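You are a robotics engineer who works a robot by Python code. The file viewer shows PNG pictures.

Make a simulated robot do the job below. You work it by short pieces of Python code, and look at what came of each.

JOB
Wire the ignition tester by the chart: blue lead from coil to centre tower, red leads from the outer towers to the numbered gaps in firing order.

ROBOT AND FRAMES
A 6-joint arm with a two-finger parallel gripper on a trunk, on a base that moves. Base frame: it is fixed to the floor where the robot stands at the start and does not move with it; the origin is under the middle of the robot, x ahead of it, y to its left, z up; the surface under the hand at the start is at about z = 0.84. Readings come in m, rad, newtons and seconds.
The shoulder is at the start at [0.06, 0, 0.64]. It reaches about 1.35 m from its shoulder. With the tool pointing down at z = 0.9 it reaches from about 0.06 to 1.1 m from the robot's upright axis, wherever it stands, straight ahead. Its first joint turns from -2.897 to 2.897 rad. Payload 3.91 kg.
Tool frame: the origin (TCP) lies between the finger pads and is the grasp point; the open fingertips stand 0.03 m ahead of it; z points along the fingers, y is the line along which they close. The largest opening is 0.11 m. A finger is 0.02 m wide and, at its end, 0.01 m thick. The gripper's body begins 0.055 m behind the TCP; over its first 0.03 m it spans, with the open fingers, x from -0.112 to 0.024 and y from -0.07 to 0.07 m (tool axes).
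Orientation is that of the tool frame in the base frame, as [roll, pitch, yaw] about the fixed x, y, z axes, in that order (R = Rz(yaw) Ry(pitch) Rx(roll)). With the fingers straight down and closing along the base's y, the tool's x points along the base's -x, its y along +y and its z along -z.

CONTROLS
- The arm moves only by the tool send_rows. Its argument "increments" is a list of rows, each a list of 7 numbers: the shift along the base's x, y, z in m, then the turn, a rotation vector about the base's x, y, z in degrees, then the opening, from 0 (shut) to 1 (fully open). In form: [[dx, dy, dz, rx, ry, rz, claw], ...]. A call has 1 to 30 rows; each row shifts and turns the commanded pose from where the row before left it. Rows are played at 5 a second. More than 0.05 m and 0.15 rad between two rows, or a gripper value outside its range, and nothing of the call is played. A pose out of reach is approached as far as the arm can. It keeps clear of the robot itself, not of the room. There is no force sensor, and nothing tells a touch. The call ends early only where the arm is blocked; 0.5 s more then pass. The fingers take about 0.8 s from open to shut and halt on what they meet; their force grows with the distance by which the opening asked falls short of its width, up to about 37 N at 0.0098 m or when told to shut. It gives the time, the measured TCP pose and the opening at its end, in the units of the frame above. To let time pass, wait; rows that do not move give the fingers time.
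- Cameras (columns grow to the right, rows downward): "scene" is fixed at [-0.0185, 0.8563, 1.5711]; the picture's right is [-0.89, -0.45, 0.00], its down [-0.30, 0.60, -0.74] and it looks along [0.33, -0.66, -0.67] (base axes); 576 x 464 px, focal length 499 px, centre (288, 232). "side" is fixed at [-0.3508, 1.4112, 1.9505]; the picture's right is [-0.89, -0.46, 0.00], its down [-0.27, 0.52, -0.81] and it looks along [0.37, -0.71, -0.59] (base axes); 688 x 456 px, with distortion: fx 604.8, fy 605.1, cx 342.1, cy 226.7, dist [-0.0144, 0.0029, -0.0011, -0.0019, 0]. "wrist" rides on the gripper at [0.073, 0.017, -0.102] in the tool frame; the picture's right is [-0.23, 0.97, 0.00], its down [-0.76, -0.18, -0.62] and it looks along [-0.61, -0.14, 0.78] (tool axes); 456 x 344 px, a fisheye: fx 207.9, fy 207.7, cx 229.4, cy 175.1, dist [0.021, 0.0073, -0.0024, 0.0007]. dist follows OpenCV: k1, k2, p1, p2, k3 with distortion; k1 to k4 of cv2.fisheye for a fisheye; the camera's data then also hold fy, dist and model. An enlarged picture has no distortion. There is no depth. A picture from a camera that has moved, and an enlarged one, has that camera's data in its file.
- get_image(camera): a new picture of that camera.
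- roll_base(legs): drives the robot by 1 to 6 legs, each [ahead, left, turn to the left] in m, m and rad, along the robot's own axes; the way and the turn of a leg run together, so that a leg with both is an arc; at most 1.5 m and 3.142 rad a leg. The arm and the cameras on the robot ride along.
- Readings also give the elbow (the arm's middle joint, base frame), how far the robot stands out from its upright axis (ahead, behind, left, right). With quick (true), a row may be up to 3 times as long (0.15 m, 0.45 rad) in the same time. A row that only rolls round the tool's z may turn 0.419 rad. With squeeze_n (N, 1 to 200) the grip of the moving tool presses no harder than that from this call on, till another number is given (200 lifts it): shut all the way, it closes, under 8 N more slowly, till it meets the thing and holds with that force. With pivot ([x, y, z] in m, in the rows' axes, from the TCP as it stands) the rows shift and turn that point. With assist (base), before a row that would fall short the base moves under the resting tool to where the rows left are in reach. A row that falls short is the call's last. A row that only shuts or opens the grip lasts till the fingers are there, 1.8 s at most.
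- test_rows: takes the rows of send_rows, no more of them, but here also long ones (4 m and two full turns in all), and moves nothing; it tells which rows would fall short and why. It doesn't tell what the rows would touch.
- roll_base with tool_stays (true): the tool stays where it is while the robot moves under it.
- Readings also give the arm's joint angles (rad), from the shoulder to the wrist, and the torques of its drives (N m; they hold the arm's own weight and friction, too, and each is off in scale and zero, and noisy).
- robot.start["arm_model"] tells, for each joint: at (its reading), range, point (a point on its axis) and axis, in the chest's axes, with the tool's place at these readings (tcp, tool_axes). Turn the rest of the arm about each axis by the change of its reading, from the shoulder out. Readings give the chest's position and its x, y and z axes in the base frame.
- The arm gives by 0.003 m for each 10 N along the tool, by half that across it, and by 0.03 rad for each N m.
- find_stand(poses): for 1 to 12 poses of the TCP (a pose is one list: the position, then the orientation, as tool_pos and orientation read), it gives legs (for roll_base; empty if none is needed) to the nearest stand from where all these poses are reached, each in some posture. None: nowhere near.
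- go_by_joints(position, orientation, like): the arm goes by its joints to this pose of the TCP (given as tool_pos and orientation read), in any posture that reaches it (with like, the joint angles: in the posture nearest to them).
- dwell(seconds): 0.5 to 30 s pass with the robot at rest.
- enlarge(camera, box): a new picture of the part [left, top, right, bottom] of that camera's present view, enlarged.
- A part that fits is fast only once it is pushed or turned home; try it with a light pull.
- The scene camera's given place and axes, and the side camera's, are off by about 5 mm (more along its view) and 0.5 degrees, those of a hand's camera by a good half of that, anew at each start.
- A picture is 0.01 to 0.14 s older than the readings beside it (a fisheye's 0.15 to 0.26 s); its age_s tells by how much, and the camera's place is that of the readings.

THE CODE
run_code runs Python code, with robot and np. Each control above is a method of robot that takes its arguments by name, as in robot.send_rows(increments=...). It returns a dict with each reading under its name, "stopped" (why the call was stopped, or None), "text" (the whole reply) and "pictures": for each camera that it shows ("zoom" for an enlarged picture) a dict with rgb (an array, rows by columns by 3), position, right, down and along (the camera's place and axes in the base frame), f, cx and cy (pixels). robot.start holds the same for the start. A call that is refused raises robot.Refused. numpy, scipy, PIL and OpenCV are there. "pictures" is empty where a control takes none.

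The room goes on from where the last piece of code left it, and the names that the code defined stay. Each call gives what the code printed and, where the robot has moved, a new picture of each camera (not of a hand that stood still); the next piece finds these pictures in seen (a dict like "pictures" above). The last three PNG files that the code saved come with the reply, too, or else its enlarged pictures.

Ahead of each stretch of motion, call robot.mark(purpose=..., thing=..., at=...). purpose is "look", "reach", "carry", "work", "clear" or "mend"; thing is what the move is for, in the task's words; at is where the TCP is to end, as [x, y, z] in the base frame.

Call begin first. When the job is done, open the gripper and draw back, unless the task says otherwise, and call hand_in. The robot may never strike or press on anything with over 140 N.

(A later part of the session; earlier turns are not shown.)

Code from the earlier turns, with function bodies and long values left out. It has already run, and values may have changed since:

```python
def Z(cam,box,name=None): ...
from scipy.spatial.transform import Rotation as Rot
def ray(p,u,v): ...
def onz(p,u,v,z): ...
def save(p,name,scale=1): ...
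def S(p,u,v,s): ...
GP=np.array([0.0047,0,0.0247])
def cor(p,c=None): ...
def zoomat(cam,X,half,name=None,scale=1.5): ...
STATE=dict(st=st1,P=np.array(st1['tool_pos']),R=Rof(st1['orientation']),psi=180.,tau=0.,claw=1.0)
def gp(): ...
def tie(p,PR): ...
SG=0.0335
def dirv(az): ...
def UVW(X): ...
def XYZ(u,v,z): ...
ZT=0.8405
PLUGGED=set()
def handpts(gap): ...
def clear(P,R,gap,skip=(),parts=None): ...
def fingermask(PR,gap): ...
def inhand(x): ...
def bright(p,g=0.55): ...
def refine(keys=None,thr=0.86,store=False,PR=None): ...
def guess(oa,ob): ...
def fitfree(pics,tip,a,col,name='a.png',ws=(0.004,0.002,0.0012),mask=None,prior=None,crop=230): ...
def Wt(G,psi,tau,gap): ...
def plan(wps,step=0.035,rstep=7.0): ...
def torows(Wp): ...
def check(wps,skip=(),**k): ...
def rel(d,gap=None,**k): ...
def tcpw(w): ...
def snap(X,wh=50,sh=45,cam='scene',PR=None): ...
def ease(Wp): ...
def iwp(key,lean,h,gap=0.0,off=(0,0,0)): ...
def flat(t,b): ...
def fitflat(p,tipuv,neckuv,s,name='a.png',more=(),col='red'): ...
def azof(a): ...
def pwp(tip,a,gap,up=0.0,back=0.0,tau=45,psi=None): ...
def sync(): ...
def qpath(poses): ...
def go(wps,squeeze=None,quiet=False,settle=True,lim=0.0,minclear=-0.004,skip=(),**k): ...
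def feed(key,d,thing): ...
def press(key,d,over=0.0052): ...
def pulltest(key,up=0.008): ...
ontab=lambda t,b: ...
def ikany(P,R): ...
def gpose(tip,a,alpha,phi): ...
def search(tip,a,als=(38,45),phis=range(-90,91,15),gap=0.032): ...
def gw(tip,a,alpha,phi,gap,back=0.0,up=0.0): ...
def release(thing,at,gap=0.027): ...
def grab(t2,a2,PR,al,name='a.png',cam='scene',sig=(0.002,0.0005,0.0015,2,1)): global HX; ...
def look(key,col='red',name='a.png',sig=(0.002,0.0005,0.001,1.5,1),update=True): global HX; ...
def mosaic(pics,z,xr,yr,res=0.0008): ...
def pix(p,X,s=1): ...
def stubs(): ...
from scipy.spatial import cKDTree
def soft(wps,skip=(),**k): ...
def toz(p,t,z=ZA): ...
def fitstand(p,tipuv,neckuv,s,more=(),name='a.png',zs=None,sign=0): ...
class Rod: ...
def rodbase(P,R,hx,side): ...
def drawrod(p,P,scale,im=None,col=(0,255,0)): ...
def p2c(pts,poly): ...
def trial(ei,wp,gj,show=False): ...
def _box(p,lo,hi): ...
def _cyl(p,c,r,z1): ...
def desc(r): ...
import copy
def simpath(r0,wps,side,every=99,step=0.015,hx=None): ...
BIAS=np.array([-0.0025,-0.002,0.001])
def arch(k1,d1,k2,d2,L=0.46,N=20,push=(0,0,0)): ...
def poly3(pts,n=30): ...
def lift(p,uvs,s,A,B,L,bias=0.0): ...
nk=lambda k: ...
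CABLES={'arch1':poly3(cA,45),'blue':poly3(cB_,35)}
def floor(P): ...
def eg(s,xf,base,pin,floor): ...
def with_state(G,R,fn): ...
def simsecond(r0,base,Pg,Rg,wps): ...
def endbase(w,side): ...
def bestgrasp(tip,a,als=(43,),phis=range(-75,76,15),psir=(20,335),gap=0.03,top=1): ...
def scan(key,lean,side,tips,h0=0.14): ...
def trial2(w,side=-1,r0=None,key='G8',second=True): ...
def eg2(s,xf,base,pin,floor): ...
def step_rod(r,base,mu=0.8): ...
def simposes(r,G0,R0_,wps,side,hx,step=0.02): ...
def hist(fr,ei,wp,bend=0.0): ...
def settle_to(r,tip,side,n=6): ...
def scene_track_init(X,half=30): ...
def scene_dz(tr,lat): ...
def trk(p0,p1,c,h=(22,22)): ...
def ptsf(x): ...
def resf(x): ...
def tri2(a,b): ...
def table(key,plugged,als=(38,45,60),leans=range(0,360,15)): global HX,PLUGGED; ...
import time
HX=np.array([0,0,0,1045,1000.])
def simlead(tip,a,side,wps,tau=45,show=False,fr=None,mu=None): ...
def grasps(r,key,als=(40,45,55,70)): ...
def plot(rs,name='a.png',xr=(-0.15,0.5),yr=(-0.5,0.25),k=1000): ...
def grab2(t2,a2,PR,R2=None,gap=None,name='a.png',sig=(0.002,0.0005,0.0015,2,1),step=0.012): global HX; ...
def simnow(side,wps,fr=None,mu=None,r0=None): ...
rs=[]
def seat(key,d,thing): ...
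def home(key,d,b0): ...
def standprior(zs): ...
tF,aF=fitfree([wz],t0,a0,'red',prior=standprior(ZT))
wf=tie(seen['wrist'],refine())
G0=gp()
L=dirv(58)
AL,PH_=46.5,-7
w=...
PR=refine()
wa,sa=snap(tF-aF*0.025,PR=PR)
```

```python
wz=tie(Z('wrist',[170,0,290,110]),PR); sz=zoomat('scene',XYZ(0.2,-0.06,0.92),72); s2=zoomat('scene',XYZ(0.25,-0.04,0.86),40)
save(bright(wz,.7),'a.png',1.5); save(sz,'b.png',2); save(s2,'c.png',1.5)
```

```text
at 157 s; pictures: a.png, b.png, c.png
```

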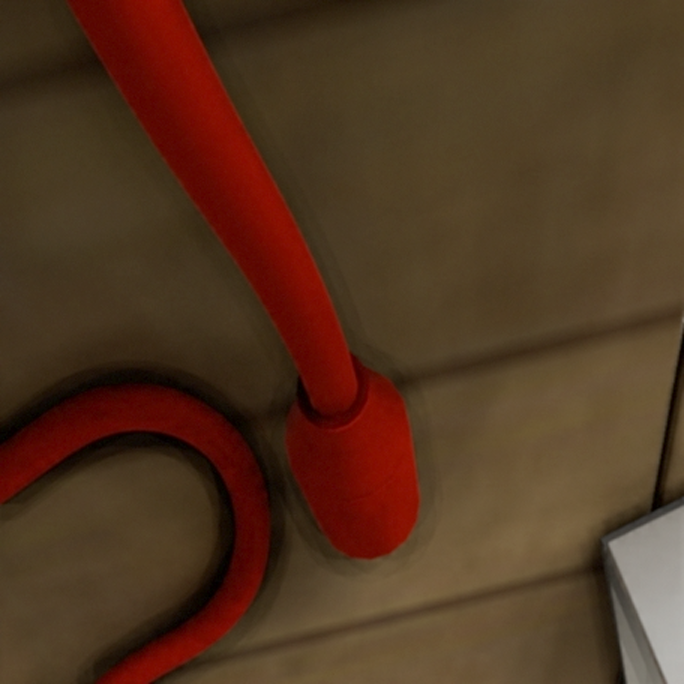

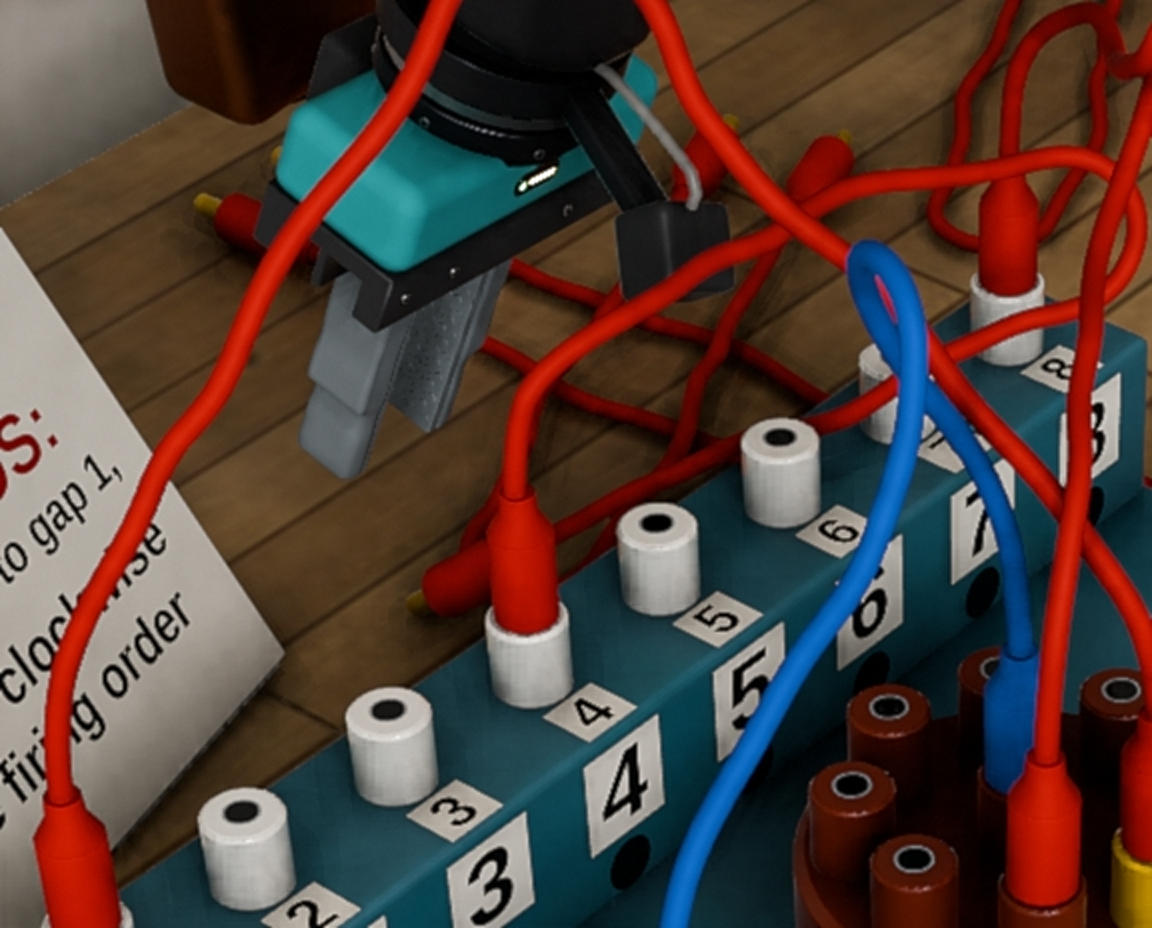

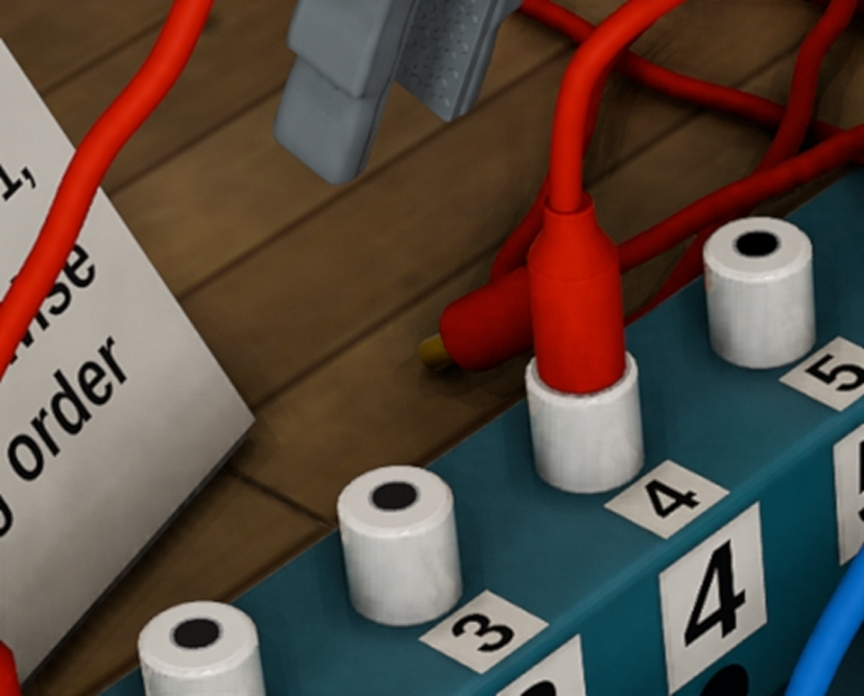

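```python
t0=onz(*S(cor(s2),424,355,1.5),ZT+0.003); o,dn=ray(cor(wz),*S(wz,330,400,1.5)[1:]); m=(t0-o)@dn; rr_=np.sqrt(max(0,0.053**2-np.linalg.norm(o+dn*m-t0)**2)); n0=o+dn*(m-rr_); a0=(t0-n0)/np.linalg.norm(t0-n0); print(t0,a0)
tF,aF=fitfree([wz,s2],t0,a0,'red',prior=standprior(ZT))
for al in (36,40,44,47):
    o=[]
    for phi in (10,0,-10,-20,-30,-40):
        P,R,h=gpose(tF,aF,al,phi); cs=clear(P,R,0.025); o.append('%d: %s'%(phi,' '.join('%s-%s %.0f'%(a_,k,d_*1000) for d_,a_,k in cs[:2])))
    print(al,' | '.join(o))
```

```text
[0.5667 0.0791 0.8435] [ 0.7584  0.0507 -0.6498]
tip [0.5679 0.0783 0.8419] uvz [ 0.2709 -0.053   0.8419] az 1.6 el -38.6 e 0.12
36 10: cam-G5 8 finger-table 13 | 0: cam-G6 12 finger-table 16 | -10: cam-G6 12 finger-table 13 | -20: finger-table 10 cam-G6 12 | -30: finger-table 8 cam-G6 12 | -40: finger-table 6 body-row 11
40 10: copper-chart 12 cam-G5 13 | 0: finger-table 16 cam-G6 20 | -10: finger-table 13 cam-G6 20 | -20: finger-table 10 cam-G6 21 | -30: finger-table 8 cam-G6 21 | -40: finger-table 6 body-row 19
44 10: copper-chart 4 finger-table 13 | 0: finger-table 16 copper-chart 19 | -10: finger-table 13 cam-G6 29 | -20: finger-table 11 cam-G6 29 | -30: finger-table 8 cam-G6 29 | -40: finger-table 6 body-row 27
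47 10: copper-chart -1 finger-table 14 | 0: finger-table 17 copper-chart 19 | -10: finger-table 14 cam-G6 35 | -20: finger-table 11 cam-G6 36 | -30: finger-table 8 cam-G6 36 | -40: finger-table 6 cam-G7 30
at 157 s; pictures: a.png
```

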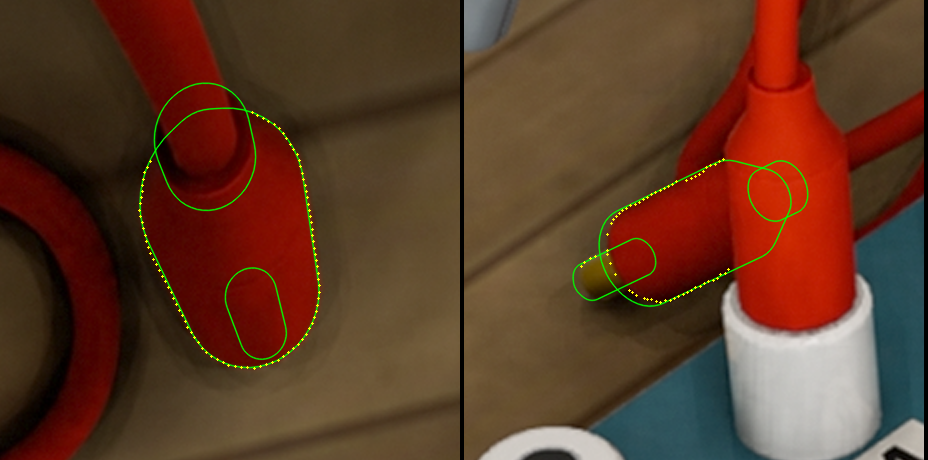

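```python
AL,PH_=41,-4
w=[gw(tF,aF,AL,PH_,0.027,back=0.036,up=0.002),gw(tF,aF,AL,PH_,0.027,back=0.02)]
check(w)
robot.mark(purpose='reach',thing='red lead',at=tcpw(gw(tF,aF,AL,PH_,0.026)))
go(w,step=0.02)
PR=refine(); wa,sa=snap(tF-aF*0.025,PR=PR)
t2,a2=fitfree([wa,sa],tF,aF,'red',mask=fingermask(PR,0.027),prior=standprior(ZT))
```

```text
rows 3 qmin [ 0.02  0.13  1.69  0.06  1.01 -0.02] qmax [ 0.04  0.15  1.74  0.09  1.11 -0.  ] dq 0.09 ok edge 0.180 maxrow 0.023
   {'finger': (0.0274, 'chart', 1), 'copper': (0.0294, 'chart', 2)}
t 158.4 gp [0.5545 0.0762 0.8802] err mm [-2.2 -2.3  2.8] rot [0.18 0.29 0.07] gap 0.0269 tq [-2.43, -23.26, 3.23, -27.13, 0.11, 0.16, -0.02]
holes [] res 0.00 vs reading [0. 0. 0.] vs cmd [-2.2 -2.3  2.8] sd [1.06 1.1  1.05]
tip [0.5665 0.0778 0.8428] uvz [ 0.2697 -0.0536  0.8428] az 1.8 el -39.7 e 0.16
at 158 s; pictures: scene, wrist, side, a.png
```

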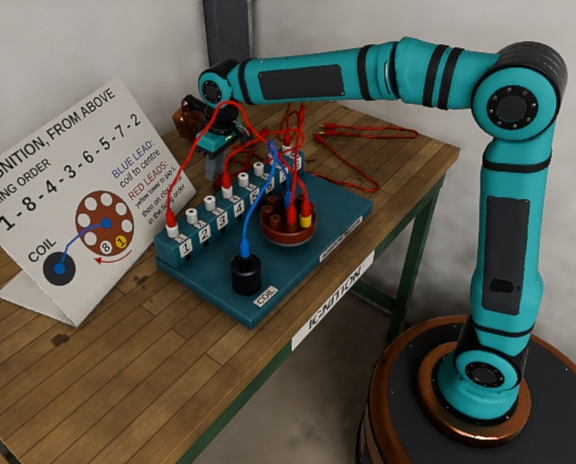

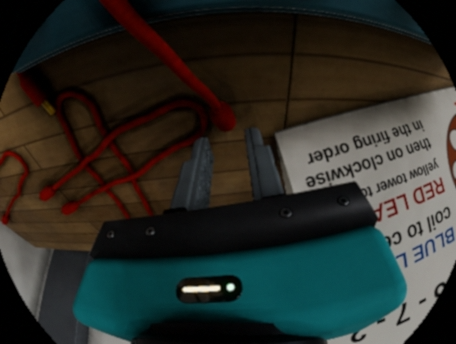

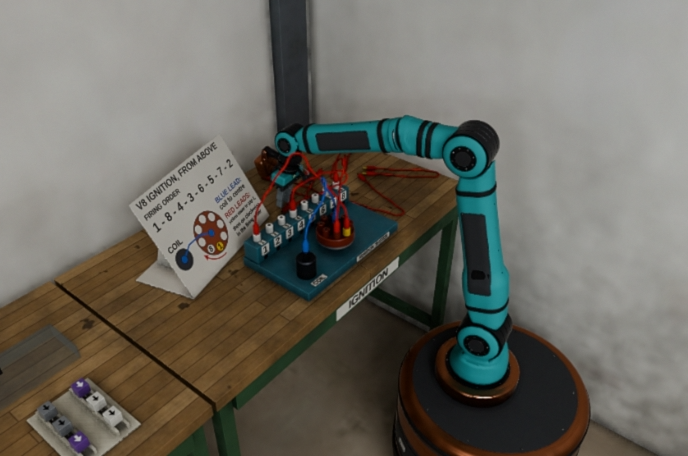

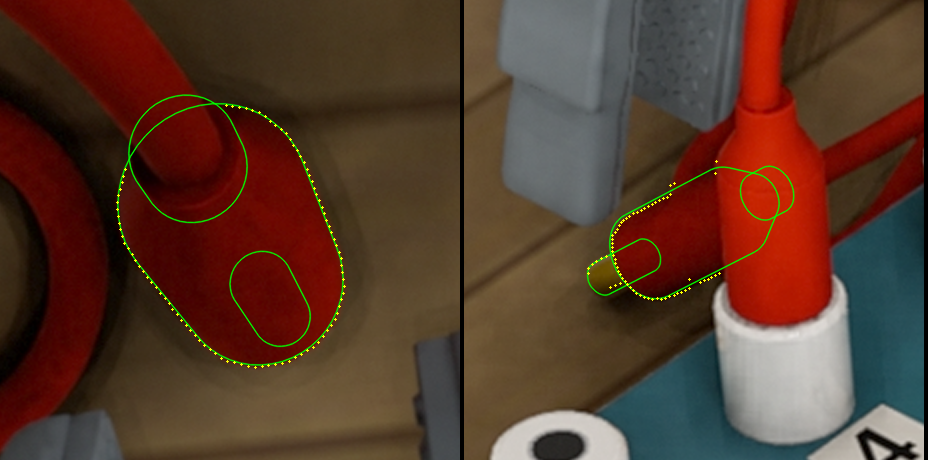

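```python
t3,a3=fitfree([wa],t2,a2,'red',mask=fingermask(PR,0.027),prior=lambda t,b:np.array([(b[2]-a2[2])/0.01,(t[2]-t2[2])/0.002]),name=None)
print((t3-a3*SG)-(t2-a2*SG))
tm=(t3+t2)/2+(t3-t2)*0.25
grab2(tm,a3,PR)
```

```text
tip [0.5662 0.0779 0.8436] uvz [ 0.2694 -0.0537  0.8436] az 1.6 el -39.8 e 0.06
[-0.0003  0.0001  0.0008]
dG [-0.0139  0.001  -0.0154] axis in tool [-0.6447 -0.0044  0.7644]
t 159.8 gp [0.5419 0.0764 0.8651] err mm [-0.8 -3.1  3.1] rot [0.18 0.29 0.07] gap 0.0153 tq [-1.82, -22.91, 2.5, -27.15, -0.01, 0.09, -0.11]
HX [ 0.96  0.05 -0.11] [40.7 -0.3] e 0.04
at 160 s; pictures: scene, wrist, side, a.png
```

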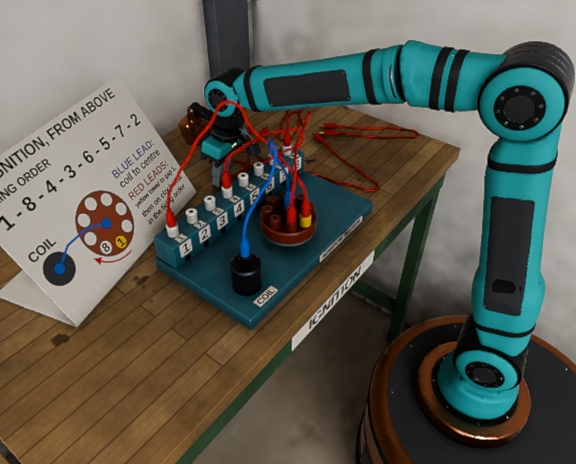

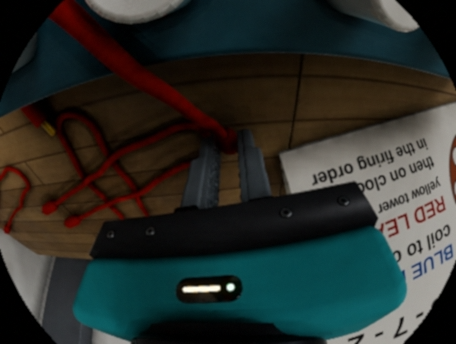

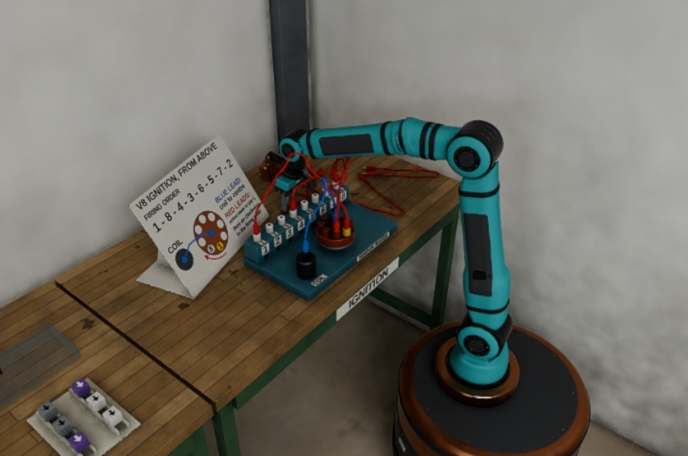

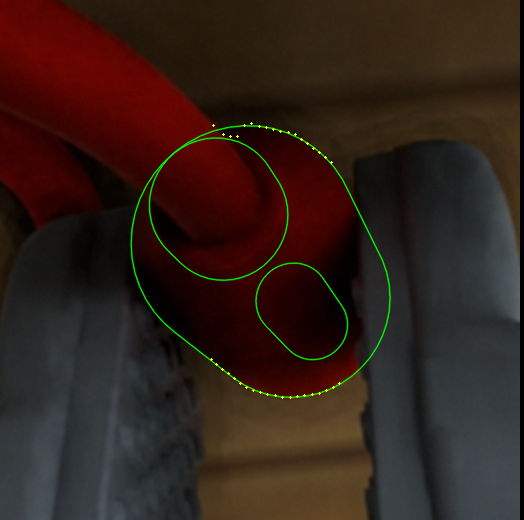

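```python
HX2=HX.copy(); HX=np.array([0,0,0,1042,1000.]); baseB=endbase(iwp('G4',58,-0.0145),1); HX=HX2
def fitrod(r0,base,tip,n=6):
    r=copy.deepcopy(r0); t0=r.P[-1].copy()
    for f in np.linspace(0,1,n+1)[1:]: r.xp=r.x.copy(); r.solve(base,pin=(t0+(tip-t0)*f,np.ones(3)),floor=floor)
    r.anchor=tip.copy(); return r
def selfd(P):
    Q=poly3(P,120); D=np.linalg.norm(Q[:,None]-Q[None],axis=2); i,j=np.indices(D.shape); return D[j-i>22].min()
def sim2(r0,base,wps,step=0.012):
    r=copy.deepcopy(r0); P,_,Re=r.shape(r.x,base); Pg,Rg=STATE['P']+BIAS,STATE['R']; t,a=inhand(HX); A=Rg@a
    v=np.cross(Re[:,2],A); Re=Rot.from_rotvec(v/np.linalg.norm(v)*np.arcsin(np.linalg.norm(v))).as_matrix()@Re; Rl=Rg.T@Re
    r.hist=[]; sd=[]; hd=[]; hp=handpts(0.0172); TT={k:cKDTree(v) for k,v in hp.items()}
    for P,R in torows(plan(wps,step=step,rstep=5))[1]:
        P=P+BIAS; r.Rt=R@Rl; r.xp=r.x.copy(); r.solve(base,pin=(P+R@t,np.ones(3)),floor=floor,it=200); r.hist.append(r.P.copy()); sd.append(selfd(r.P))
        X=(poly3(r.P[:-3],60)-P)@R; hd.append(min((T.query(X)[0].min(),k) for k,T in TT.items()))
    print('self',(np.array(sd)*1000).astype(int)); print('hand',' '.join('%d%s'%(d*1000,k[:2]) for d,k in hd)); print(UVW(r.P[::2]).round(2).tolist()); return r
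CABLES.pop('B',None)
rB=fitrod(rs[1],baseB,t3); print(desc(rB))
sc=seen['scene']; save(drawrod(sz,rB.P,2),'b.png')
G=gp(); LT=326
wA=[Wt(G+[0.005,0,0.05],178,8,0),Wt(XYZ(0.24,-0.06,1.05),170,0,0),Wt(XYZ(0.15,-0.04,1.15),160,-8,0),Wt(XYZ(0.05,0.015,1.10),150,-25,0),iwp('T3',LT,0.035,off=dirv(LT)*0.02),iwp('T3',LT,0.007)]
wB=[Wt(G+[0.005,0,0.05],178,8,0),Wt(XYZ(0.22,-0.06,1.0),168,-5,0),Wt(XYZ(0.13,-0.035,1.03),155,-25,0),iwp('T3',LT,0.03,off=dirv(LT)*0.04),iwp('T3',LT,0.007)]
o=[]
for w in (wA,wB):
    check(w,skip=['T3']); soft(w); r=sim2(rB,baseB,w); o.append(r)
plot([o[0].hist[i] for i in np.linspace(0,len(o[0].hist)-1,6).astype(int)],'a.png'); plot([o[1].hist[i] for i in np.linspace(0,len(o[1].hist)-1,6).astype(int)],'c.png')
```

```text
tip uvz [ 0.27  -0.053  0.843] az 10 el -38 apex uvz [ 0.067 -0.15   0.998] 
rows 17 qmin [-0.1   0.    1.28 -0.01  1.15  0.03] qmax [0.   0.15 1.78 0.46 1.99 0.73] dq 0.1 LIMIT! edge 0.179 maxrow 0.035
   {'copper': (0.0127, 'pG4', 16), 'finger': (0.0112, 'pT2', 16)}
   cables near: {'arch1': (0.001, 'rail', 14), 'blue': (0.003, 'finger', 14), 'C': (0.013, 'finger', 16), 'H': (0.016, 'finger', 16), 'G4': (0.018, 'body', 16), 'T2': (0.016, 'finger', 16)}
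self [47 47 46 45 43 42 41 40 39 37 36 35 33 31 29 27 24 22 20 19 17 16 14 13 12 11 10  9  8  7  6  3  2  1  3  6  8  9  9 20 23 27 51 52 52 53 54 55 55]
hand 30ca 28ca 27ca 27ca 33ca 39ca 45ca 48fi 48fi 49fi 49fi 50fi 50fi 50fi 50fi 51fi 51fi 51fi 51fi 51fi 52fi 52fi 52fi 52fi 52fi 53fi 52fi 52fi 52fi 53fi 52fi 51fi 50fi 50fi 50fi 49fi 48fi 48fi 43fi 39fi 31fi 26fi 18co 6co 2co 3co 4co 2bo 3co
[[0.14, 0.02, 0.99], [0.13, 0.01, 1.03], [0.1, -0.02, 1.05], [0.07, -0.06, 1.05], [0.05, -0.1, 1.05], [0.02, -0.13, 1.05], [-0.0, -0.1, 1.05], [-0.02, -0.06, 1.07], [-0.02, -0.02, 1.07], [-0.01, 0.02, 1.05], [-0.0, 0.04, 1.01]]
rows 13 qmin [-0.1   0.    1.47 -0.01  1.14  0.02] qmax [0.01 0.15 1.78 0.46 1.98 0.72] dq 0.14 ok edge 0.180 maxrow 0.033
   {'copper': (0.0127, 'pG4', 12), 'finger': (0.0112, 'pT2', 12)}
   cables near: {'G4': (0.003, 'rail', 10), 'arch1': (0.002, 'cam', 12), 'C': (0.013, 'finger', 12), 'blue': (0.008, 'finger', 12), 'T2': (0.016, 'finger', 12), 'H': (0.016, 'finger', 12)}
self [47 47 46 45 43 42 41 40 38 37 35 33 31 28 26 25 23 19 16 13 11 12 11 10  7  6  4  2  2  2  2  3  4 17]
hand 30ca 28ca 26ca 27ca 33ca 39ca 45ca 48fi 48fi 48fi 49fi 49fi 49fi 49fi 49fi 48fi 47fi 45fi 43fi 41fi 36fi 31fi 23fi 16fi 10fi 4fi 1fi 2fi 2fi 2fi 3fi 1co 2fi 2bo
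[[0.14, 0.02, 0.99], [0.12, 0.01, 1.03], [0.1, -0.01, 1.06], [0.07, -0.03, 1.09], [0.04, -0.05, 1.11], [0.01, -0.07, 1.12], [0.02, -0.05, 1.1], [0.05, -0.02, 1.09], [0.05, 0.02, 1.08], [0.02, 0.04, 1.05], [0.0, 0.04, 1.01]]
at 160 s; pictures: b.png, a.png, c.png
```

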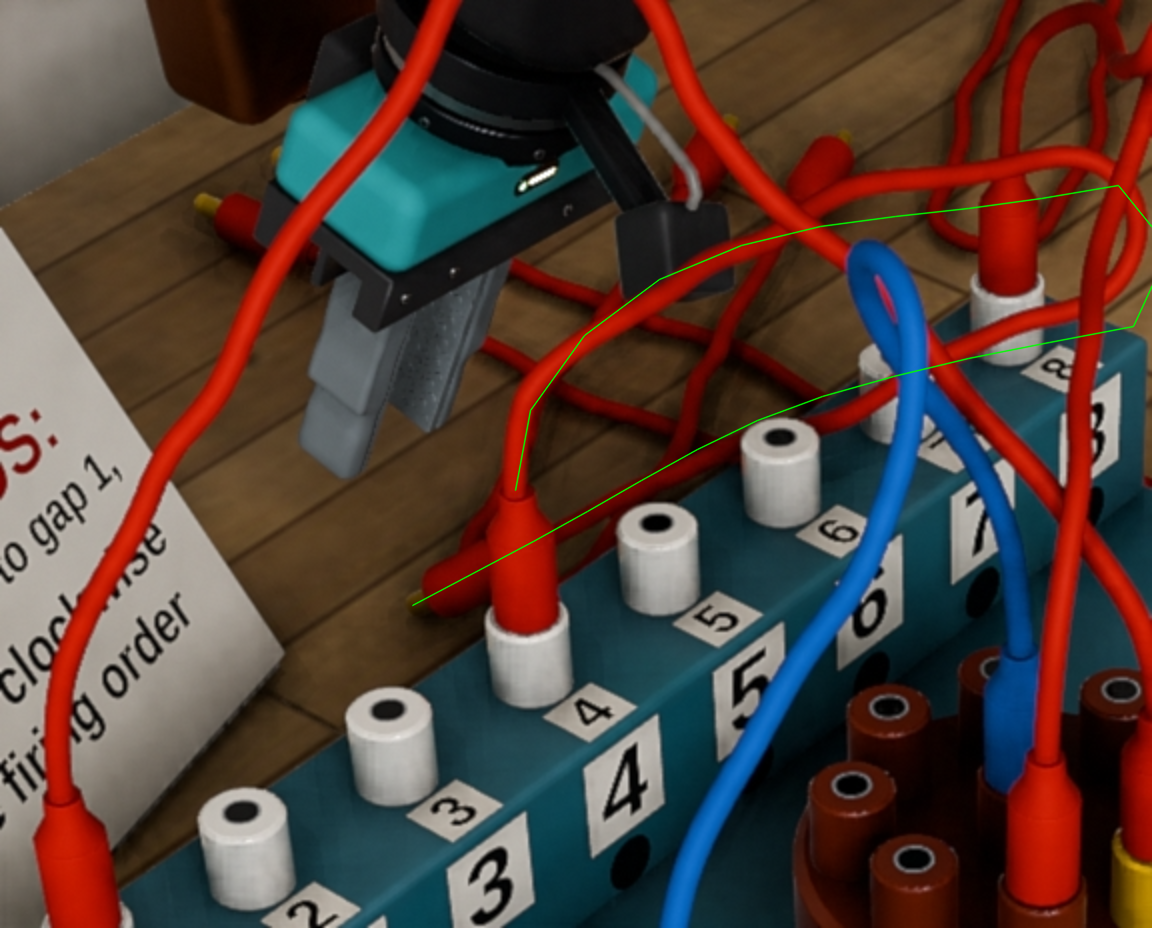

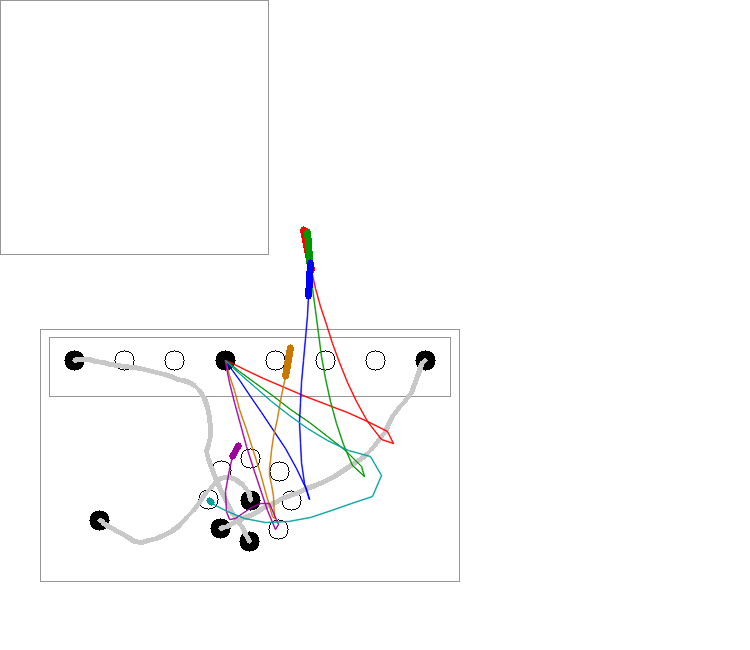

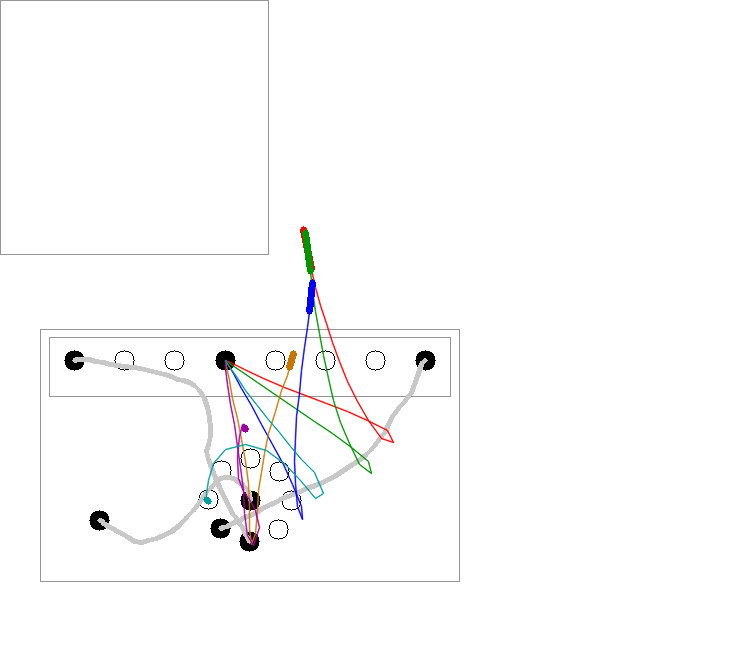

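```python
HB=[([-0.028,-0.07,-0.115],[0.028,0.07,-0.055]),([0.02,-0.003,-0.135],[0.096,0.037,-0.092]),([-0.112,-0.05,-0.149],[-0.03,0.022,-0.05]),([-0.05,-0.05,-0.27],[0.05,0.05,-0.11]),([-0.011,-0.024,-0.06],[0.011,0.024,0.03])]
HAND=[None]
_floorC=floor if '_floorC' not in globals() else _floorC
def floor(P):
    D,N=_floorC(P)
    if HAND[0] is not None:
        Ph,Rh,ex=HAND[0]; X=(P-Ph)@Rh
        for i,(lo,hi) in enumerate(HB):
            d,n=_box(X,lo,hi); d=d-0.004
            if i==4: d[ex]=9
            m=d<D; D=np.where(m,d,D); N=np.where(m[:,None],n@Rh.T,N)
    return D,N
def sim2(r0,base,wps,step=0.01,verbose=True,G0=None):
    r=copy.deepcopy(r0); P,_,Re=r.shape(r.x,base); Pg,Rg=(STATE['P']+BIAS,STATE['R']) if G0 is None else (G0[0]+BIAS-G0[1]@GP,G0[1]); t,a=inhand(HX); A=Rg@a
    v=np.cross(Re[:,2],A); Re=Rot.from_rotvec(v/max(1e-9,np.linalg.norm(v))*np.arcsin(np.linalg.norm(v))).as_matrix()@Re; Rl=Rg.T@Re
    r.hist=[]; sd=[]; f=lambda:torows(plan(wps,step=step,rstep=4))[1]
    for P,R in (f() if G0 is None else with_state(G0[0],G0[1],f)):
        P=P+BIAS; HAND[0]=(P,R,slice(-4,None)); r.Rt=R@Rl; r.xp=r.x.copy(); r.solve(base,pin=(P+R@t,np.ones(3)),floor=floor,it=200); r.hist.append(r.P.copy()); sd.append(selfd(r.P))
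    HAND[0]=None
    if verbose: print('self',(np.array(sd)*1000).astype(int).tolist()); print(' held',UVW(r.P[::2]).round(2).tolist())
    tip=r.P[-1].copy()
    for i in range(3): r.xp=r.x.copy(); r.solve(base,pin=(tip,np.ones(3)),floor=floor,it=300)
    r.hist.append(r.P.copy())
    if verbose: print(' free',UVW(r.P[::2]).round(2).tolist())
    return r
seatw=[iwp('T3',LT,-0.0145)]
wC=[Wt(G+[0.01,0,0.06],176,8,0),Wt(XYZ(0.29,-0.08,1.05),150,0,0),Wt(XYZ(0.22,-0.10,1.09),122,-15,0),Wt(XYZ(0.12,-0.055,1.05),122,-32,0),iwp('T3',LT-10,0.03,off=dirv(LT)*0.04),iwp('T3',LT,0.007)]
wD=[Wt(G+[0.01,0,0.06],176,8,0),Wt(XYZ(0.26,-0.07,1.1),160,5,0),Wt(XYZ(0.18,-0.06,1.22),125,0,0),Wt(XYZ(0.10,-0.04,1.14),112,-25,0),iwp('T3',LT-15,0.04,off=dirv(LT)*0.04),iwp('T3',LT,0.007)]
o=[]
for w in (wC,wD):
    check(w,skip=['T3']); r=sim2(rB,baseB,w+seatw); o.append(r)
plot([o[0].hist[i] for i in np.linspace(0,len(o[0].hist)-1,7).astype(int)],'a.png'); plot([o[1].hist[i] for i in np.linspace(0,len(o[1].hist)-1,7).astype(int)],'c.png')
```

```text
Traceback (most recent call last):
  File "code152", line 31, in <module>
    check(w,skip=['T3']); r=sim2(rB,baseB,w+seatw); o.append(r)
    ~~~~~^^^^^^^^^^^^^^^
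  File "code51", line 26, in check
    for d,a,o in clear(P+BIAS,R,max(w[2],0.015),skip):
                 ~~~~~^^^^^^^^^^^^^^^^^^^^^^^^^^^^^^^
  File "code37", line 35, in clear
    for a,pts in handpts(gap).items():
                 ~~~~~~~^^^^^
  File "code37", line 32, in handpts
    f=np.vstack([_f+[0,gap/2,0],(_f+[0,gap/2,0])*[1,-1,1]]); return dict(finger=f,**HB)
                                                                    ~~~~^^^^^^^^^^^^^^^
TypeError: dict() argument after ** must be a mapping, not list
at 160 s; pictures: none, as the robot has not moved
```

```python
import linecache
HBX=HB
exec(''.join(linecache.getlines('code37')[26:30]))
def floor(P):
    D,N=_floorC(P)
    if HAND[0] is not None:
        Ph,Rh,ex=HAND[0]; X=(P-Ph)@Rh
        for i,(lo,hi) in enumerate(HBX):
            d,n=_box(X,lo,hi); d=d-0.004
            if i==4: d[ex]=9
            m=d<D; D=np.where(m,d,D); N=np.where(m[:,None],n@Rh.T,N)
    return D,N
o=[]; t0=time.time()
for w in (wC,wD):
    check(w,skip=['T3']); r=sim2(rB,baseB,w+seatw); o.append(r)
plot([o[0].hist[i] for i in np.linspace(0,len(o[0].hist)-1,7).astype(int)],'a.png'); plot([o[1].hist[i] for i in np.linspace(0,len(o[1].hist)-1,7).astype(int)],'c.png'); print(time.time()-t0)
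```

```text
rows 20 qmin [-0.1   0.    1.24 -0.01  1.14  0.03] qmax [0.15 0.24 1.78 0.51 1.91 0.94] dq 0.1 ok edge 0.154 maxrow 0.034
   {'copper': (0.0127, 'pG4', 19), 'finger': (0.0112, 'pT2', 19)}
self [47, 47, 46, 46, 45, 44, 43, 42, 42, 41, 40, 39, 38, 37, 36, 34, 33, 31, 30, 28, 26, 24, 22, 20, 19, 17, 16, 16, 16, 15, 15, 15, 15, 15, 14, 14, 13, 12, 11, 10, 8, 6, 3, 1, 2, 8, 9, 10, 10, 10, 6, 1, 5, 21, 24, 48, 50, 49, 48, 47]
 held [[0.14, 0.02, 0.99], [0.11, 0.03, 1.01], [0.07, 0.04, 1.02], [0.03, 0.04, 1.05], [0.01, 0.01, 1.08], [-0.01, -0.02, 1.11], [-0.03, 0.01, 1.12], [-0.03, 0.06, 1.11], [-0.02, 0.08, 1.07], [-0.01, 0.06, 1.03], [-0.0, 0.04, 0.99]]
 free [[0.14, 0.02, 0.99], [0.12, 0.03, 1.02], [0.08, 0.04, 1.04], [0.04, 0.04, 1.06], [0.01, 0.01, 1.09], [-0.02, -0.01, 1.11], [-0.04, 0.02, 1.12], [-0.03, 0.06, 1.1], [-0.02, 0.08, 1.07], [-0.0, 0.06, 1.03], [0.0, 0.05, 0.98]]
rows 23 qmin [-0.1  -0.01  1.09 -0.03  1.15  0.04] qmax [0.08 0.17 1.78 0.55 1.92 1.19] dq 0.13 ok edge 0.174 maxrow 0.035
   {'copper': (0.0127, 'pG4', 22), 'finger': (0.0112, 'pT2', 22)}
self [47, 47, 46, 46, 45, 44, 43, 42, 41, 40, 39, 38, 37, 36, 35, 34, 33, 31, 30, 28, 27, 25, 24, 22, 21, 20, 19, 18, 17, 16, 15, 15, 14, 14, 14, 14, 14, 14, 14, 13, 13, 13, 12, 11, 10, 9, 8, 7, 5, 3, 1, 4, 5, 8, 9, 9, 9, 10, 10, 10, 8, 3, 5, 22, 29, 32, 34, 34, 47, 47, 47, 48, 46, 45]
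 held [[0.14, 0.02, 0.99], [0.1, 0.03, 1.0], [0.06, 0.01, 0.99], [0.04, -0.02, 0.97], [0.03, -0.06, 0.95], [0.01, -0.09, 0.93], [-0.02, -0.07, 0.95], [-0.03, -0.05, 0.99], [-0.02, -0.02, 1.02], [-0.01, 0.02, 1.03], [0.0, 0.04, 0.99]]
 free [[0.14, 0.02, 0.99], [0.13, 0.01, 1.03], [0.1, -0.02, 1.05], [0.08, -0.06, 1.06], [0.06, -0.1, 1.05], [0.03, -0.13, 1.06], [0.01, -0.1, 1.07], [0.01, -0.05, 1.07], [0.0, -0.01, 1.06], [0.0, 0.03, 1.03], [0.0, 0.04, 0.99]]
62.06438732147217
at 160 s; pictures: a.png, c.png
```

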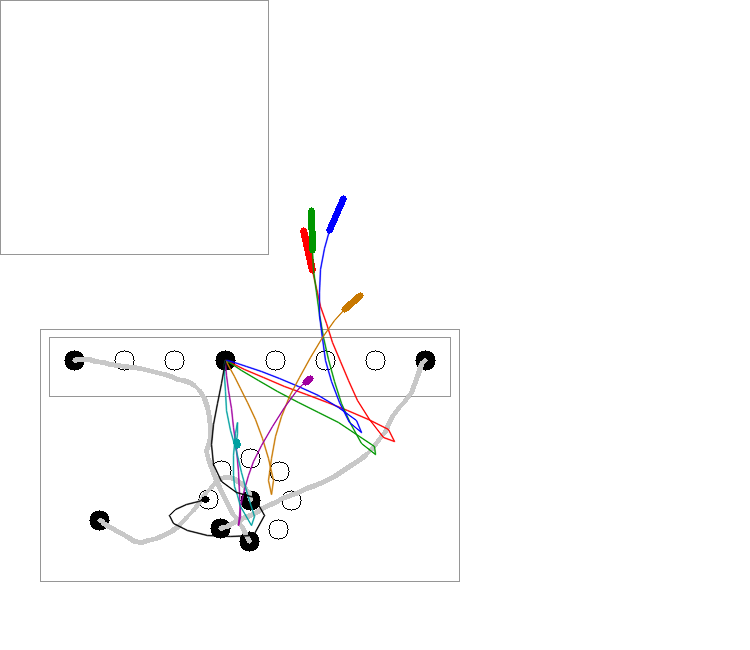

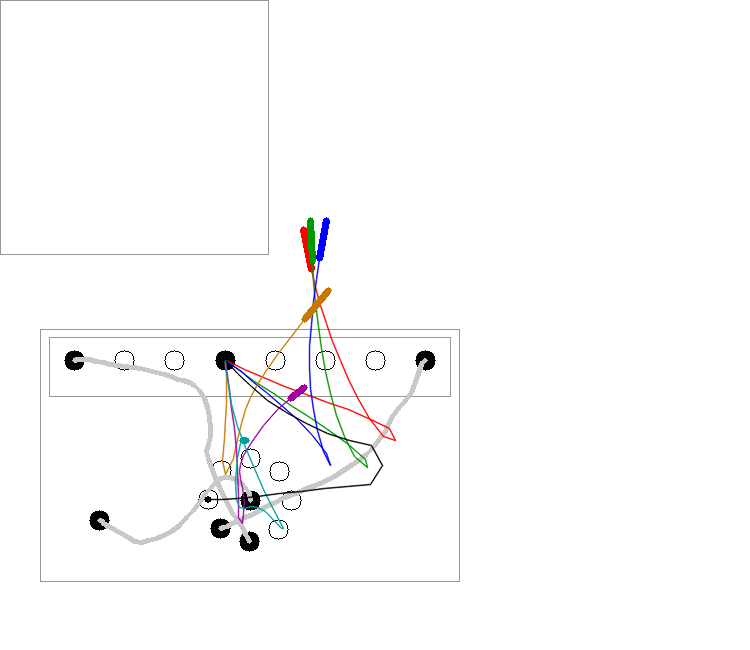

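```python
table('T3',PLUGGED,als=(41,),leans=range(55,90,4))
LT=62
wE=[Wt(G+[0.005,0,0.06],182,6,0),Wt(XYZ(0.235,-0.05,1.08),215,2,0),Wt(XYZ(0.16,0.0,1.215),262,-15,0),Wt(XYZ(0.055,0.075,1.205),268,-33,0),iwp('T3',LT+8,0.12,off=dirv(LT-10)*0.035),iwp('T3',LT,0.035,off=dirv(LT)*0.015),iwp('T3',LT,0.007)]
check(wE,skip=['T3']); soft(wE); print(qpath(torows(plan(wE))[1])[:,4].round(2))
r=sim2(rB,baseB,wE+[iwp('T3',LT,-0.0145)])
plot([r.hist[i] for i in np.linspace(0,len(r.hist)-1,7).astype(int)],'a.png')
```

```text
T3
   41 55:5f/6X 59:5f/3X 63:5f/3 67:5f/2 71:4f/4 75:3f/3 79:2f/5 83:1f/3
rows 25 qmin [-0.54  0.02  1.1  -0.56  1.18 -1.31] qmax [ 0.    0.16  1.76  0.02  2.1  -0.01] dq 0.13 LIMIT! edge 0.178 maxrow 0.036
   {'copper': (0.0215, 'pcoil', 24), 'finger': (0.0099, 'pT2', 24)}
   cables near: {'arch1': (0.023, 'finger', 20), 'blue': (0.001, 'body', 24), 'coil': (0.004, 'rail', 23), 'T2': (0.015, 'finger', 24), 'H': (0.015, 'finger', 24)}
[1.18 1.27 1.36 1.43 1.49 1.55 1.62 1.68 1.75 1.8  1.85 1.89 1.93 1.96 1.97 1.98 2.   2.03 2.08 2.1  2.1  2.08 2.05 2.01 1.95]
self [47, 47, 46, 45, 44, 43, 43, 42, 41, 40, 39, 38, 37, 36, 35, 34, 33, 32, 31, 30, 29, 28, 27, 26, 26, 25, 24, 24, 24, 23, 23, 22, 22, 22, 22, 22, 22, 23, 23, 23, 23, 23, 23, 23, 23, 22, 22, 22, 22, 22, 21, 21, 21, 19, 18, 17, 16, 15, 14, 14, 13, 13, 1, 4, 9, 13, 16, 20, 23, 26, 29, 32, 34, 36, 37, 38, 40, 41]
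 held [[0.14, 0.02, 0.99], [0.13, 0.01, 1.03], [0.11, -0.02, 1.05], [0.09, -0.06, 1.07], [0.07, -0.1, 1.07], [0.05, -0.13, 1.05], [0.04, -0.1, 1.04], [0.02, -0.05, 1.05], [0.01, -0.01, 1.05], [-0.0, 0.03, 1.03], [-0.0, 0.04, 0.99]]
 free [[0.14, 0.02, 0.99], [0.13, 0.01, 1.03], [0.11, -0.02, 1.05], [0.09, -0.06, 1.07], [0.07, -0.1, 1.07], [0.05, -0.13, 1.05], [0.03, -0.09, 1.04], [0.02, -0.05, 1.05], [0.01, -0.01, 1.05], [-0.0, 0.03, 1.03], [-0.0, 0.04, 0.99]]
at 160 s; pictures: a.png
```

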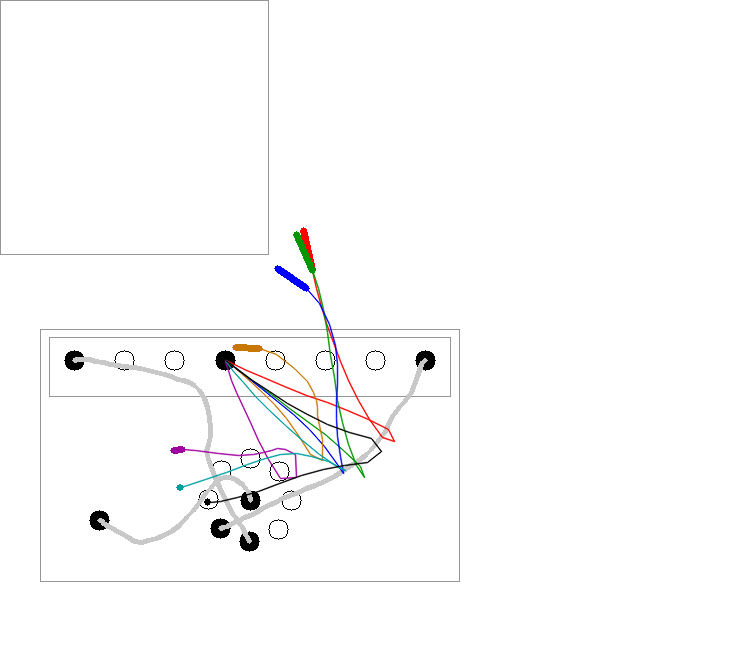

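```python
LT=326
wF=[Wt(G+[0.008,-0.003,0.06],176,8,0),Wt(XYZ(0.28,-0.11,1.05),150,-8,0),Wt(XYZ(0.21,-0.145,1.11),115,-28,0),Wt(XYZ(0.125,-0.075,1.085),116,-38,0),iwp('T3',LT-14,0.04,off=dirv(LT-20)*0.05),iwp('T3',LT-2,0.02,off=dirv(LT)*0.012),iwp('T3',LT,0.007)]
check(wF,skip=['T3']); soft(wF)
r=sim2(rB,baseB,wF+[iwp('T3',LT,-0.0145)])
idx=np.linspace(0,len(r.hist)-1,8).astype(int); plot([r.hist[i] for i in idx],'a.png')
for i in idx: print(i,UVW(r.hist[i][[5,10,15,21]]).round(2).tolist())
```

```text
rows 22 qmin [-0.1   0.    1.18 -0.01  1.14  0.03] qmax [0.26 0.28 1.78 0.56 1.97 1.02] dq 0.12 ok edge 0.143 maxrow 0.035
   {'copper': (0.0127, 'pG4', 21), 'finger': (0.0112, 'pT2', 21)}
   cables near: {'G8': (0.004, 'copper', 17), 'H': (0.01, 'rail', 17), 'C': (0.013, 'finger', 21), 'blue': (0.008, 'finger', 20), 'G4': (0.003, 'rail', 19), 'arch1': (0.002, 'cam', 21), 'T2': (0.016, 'finger', 21)}
self [47, 47, 46, 46, 45, 44, 43, 42, 41, 40, 40, 39, 38, 37, 35, 34, 33, 32, 31, 29, 28, 27, 26, 25, 25, 24, 24, 23, 23, 23, 23, 23, 23, 23, 23, 22, 22, 22, 22, 21, 21, 20, 17, 14, 12, 6, 4, 3, 2, 2, 3, 4, 8, 9, 9, 9, 7, 2, 8, 9, 6, 10, 10, 15, 31]
 held [[0.14, 0.02, 0.99], [0.11, 0.03, 1.01], [0.06, 0.01, 1.01], [0.04, -0.03, 1.0], [0.03, -0.07, 0.99], [0.02, -0.1, 0.97], [-0.0, -0.07, 0.99], [0.0, -0.05, 1.03], [0.0, -0.01, 1.05], [0.0, 0.03, 1.03], [0.0, 0.04, 0.99]]
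 free [[0.14, 0.02, 0.99], [0.13, 0.01, 1.03], [0.1, -0.01, 1.05], [0.08, -0.05, 1.07], [0.06, -0.09, 1.07], [0.04, -0.13, 1.07], [0.02, -0.09, 1.07], [0.02, -0.04, 1.07], [0.01, -0.0, 1.06], [0.0, 0.03, 1.03], [0.0, 0.04, 0.99]]
0 [[0.1, -0.06, 1.03], [0.06, -0.14, 0.99], [0.14, -0.09, 0.95], [0.27, -0.05, 0.85]]
9 [[0.09, -0.05, 1.04], [0.04, -0.12, 1.0], [0.13, -0.08, 0.99], [0.28, -0.07, 0.94]]
18 [[0.11, -0.04, 1.07], [0.06, -0.12, 1.07], [0.16, -0.09, 1.07], [0.29, -0.11, 1.01]]
27 [[0.12, -0.01, 1.09], [0.05, -0.06, 1.13], [0.14, -0.08, 1.13], [0.24, -0.15, 1.07]]
37 [[0.1, 0.02, 1.09], [0.01, 0.02, 1.12], [0.09, -0.04, 1.14], [0.16, -0.11, 1.06]]
46 [[0.07, 0.01, 1.07], [-0.03, 0.01, 1.07], [0.04, -0.0, 1.13], [0.1, -0.05, 1.04]]
55 [[0.07, 0.01, 1.07], [-0.03, 0.0, 1.06], [0.03, 0.01, 1.13], [0.04, 0.0, 0.99]]
65 [[0.09, -0.03, 1.06], [0.04, -0.13, 1.07], [0.01, -0.02, 1.07], [-0.0, 0.04, 0.93]]
at 160 s; pictures: a.png
```

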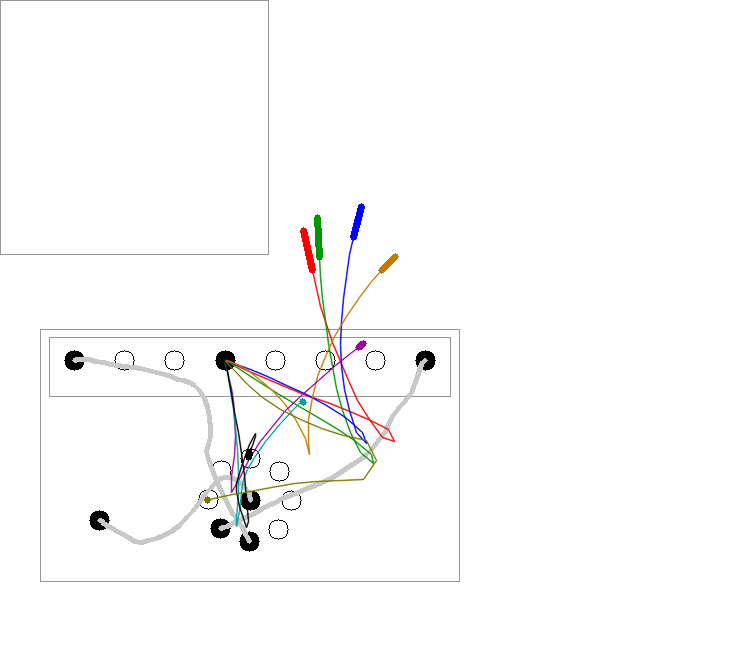

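```python
wG=[Wt(G+[0.012,-0.006,0.06],172,10,0),Wt(XYZ(0.31,-0.12,1.0),130,8,0),Wt(XYZ(0.25,-0.14,1.02),88,-5,0),Wt(XYZ(0.15,-0.075,1.03),100,-25,0),iwp('T3',LT-16,0.035,off=dirv(LT-15)*0.06),iwp('T3',LT-2,0.02,off=dirv(LT)*0.012),iwp('T3',LT,0.007)]
check(wG,skip=['T3']); soft(wG)
r=sim2(rB,baseB,wG+[iwp('T3',LT,-0.0145)])
idx=np.linspace(0,len(r.hist)-1,8).astype(int); plot([r.hist[i] for i in idx],'a.png')
for i in idx: print(i,UVW(r.hist[i][[5,10,15,21]]).round(2).tolist())
```

```text
rows 26 qmin [-0.1   0.    1.39 -0.1   1.12  0.06] qmax [0.18 0.21 1.78 0.54 1.92 1.43] dq 0.11 ok edge 0.162 maxrow 0.034
   {'copper': (0.0127, 'pG4', 25), 'finger': (0.0112, 'pT2', 25)}
   cables near: {'G8': (0.004, 'copper', 19), 'H': (0.004, 'copper', 19), 'G4': (0.004, 'rail', 23), 'C': (0.013, 'finger', 25), 'blue': (0.008, 'finger', 25), 'arch1': (0.002, 'cam', 25), 'T2': (0.016, 'finger', 25)}
self [47, 47, 46, 46, 45, 45, 44, 43, 43, 43, 42, 42, 41, 41, 40, 39, 39, 38, 38, 38, 37, 37, 36, 36, 35, 35, 34, 33, 32, 30, 28, 25, 23, 20, 18, 16, 14, 12, 11, 10, 9, 6, 1, 1, 3, 5, 9, 13, 16, 21, 24, 25, 18, 15, 14, 11, 8, 3, 4, 8, 13, 18, 25, 24, 26]
 held [[0.14, 0.02, 0.99], [0.11, 0.04, 1.02], [0.07, 0.05, 1.02], [0.03, 0.04, 1.02], [0.02, -0.01, 1.02], [0.01, -0.04, 0.99], [-0.01, -0.03, 1.01], [-0.01, -0.02, 1.06], [0.01, 0.02, 1.07], [0.01, 0.05, 1.03], [0.0, 0.05, 0.99]]
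 free [[0.14, 0.02, 0.99], [0.13, 0.01, 1.03], [0.1, -0.01, 1.06], [0.08, -0.05, 1.07], [0.06, -0.09, 1.08], [0.04, -0.12, 1.09], [0.02, -0.08, 1.1], [0.01, -0.04, 1.09], [0.01, 0.0, 1.07], [0.0, 0.03, 1.03], [0.0, 0.04, 0.99]]
0 [[0.1, -0.06, 1.03], [0.06, -0.14, 0.99], [0.14, -0.09, 0.95], [0.27, -0.05, 0.85]]
9 [[0.1, -0.05, 1.03], [0.05, -0.13, 0.98], [0.15, -0.08, 0.98], [0.3, -0.08, 0.93]]
18 [[0.12, -0.05, 1.05], [0.1, -0.14, 1.0], [0.19, -0.09, 1.02], [0.33, -0.14, 0.98]]
27 [[0.12, -0.05, 1.06], [0.08, -0.13, 1.03], [0.17, -0.08, 1.04], [0.28, -0.16, 0.99]]
37 [[0.09, -0.01, 1.07], [-0.0, -0.05, 1.07], [0.1, -0.04, 1.08], [0.19, -0.12, 1.0]]
46 [[0.06, 0.0, 1.05], [-0.04, -0.02, 1.02], [0.04, -0.01, 1.08], [0.12, -0.06, 1.0]]
55 [[0.05, 0.02, 1.03], [-0.01, -0.01, 0.96], [-0.01, 0.02, 1.05], [0.05, 0.0, 0.98]]
65 [[0.09, -0.03, 1.07], [0.04, -0.12, 1.09], [0.01, -0.02, 1.08], [0.0, 0.04, 0.93]]
at 160 s; pictures: a.png
```

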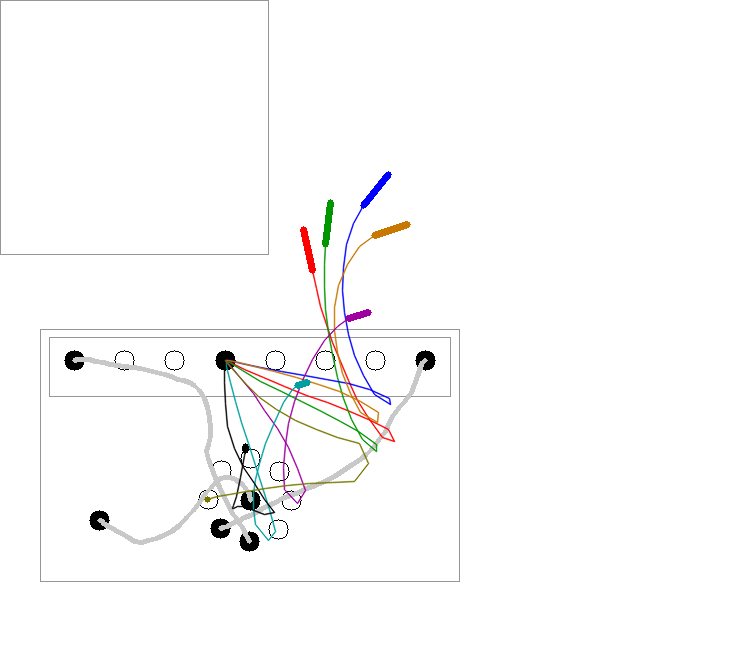

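```python
w1=[Wt(G+[0.008,-0.003,0.06],176,8,0),Wt(XYZ(0.275,-0.10,1.05),152,-8,0),Wt(XYZ(0.21,-0.125,1.115),122,-28,0),Wt(XYZ(0.14,-0.075,1.10),120,-38,0)]
check(w1); soft(w1)
robot.mark(purpose='carry',thing='red lead',at=tcpw(iwp('T3',LT,0.007)))
go(w1)
sz=zoomat('scene',XYZ(0.06,0.0,1.06),80); save(sz,'a.png',2)
wf=robot.get_image(camera='wrist')['pictures']['wrist']; save(bright(wf,.7),'b.png',2)
```

```text
rows 15 qmin [-0.    0.11  1.18 -0.01  1.14  0.03] qmax [0.22 0.28 1.72 0.54 2.02 0.98] dq 0.12 LIMIT! edge 0.144 maxrow 0.033
   {'copper': (0.0342, 'chart', 0)}
   cables near: {}
Traceback (most recent call last):
  File "code158", line 4, in <module>
    go(w1)
    ~~^^^^
  File "code62", line 12, in go
    if ((Q<RNG[:,0]+lim)|(Q>RNG[:,1]-lim)).any(): raise RuntimeError('joint limit on the path, not sent: %s %s'%(Q.min(0),Q.max(0)))
                                                  ^^^^^^^^^^^^^^^^^^^^^^^^^^^^^^^^^^^^^^^^^^^^^^^^^^^^^^^^^^^^^^^^^^^^^^^^^^^^^^^^^^
RuntimeError: joint limit on the path, not sent: [-0.      0.1139  1.1779 -0.0103  1.1377  0.0315] [0.2223 0.2762 1.7233 0.5378 2.0218 0.9827]
at 160 s; pictures: none, as the robot has not moved
```

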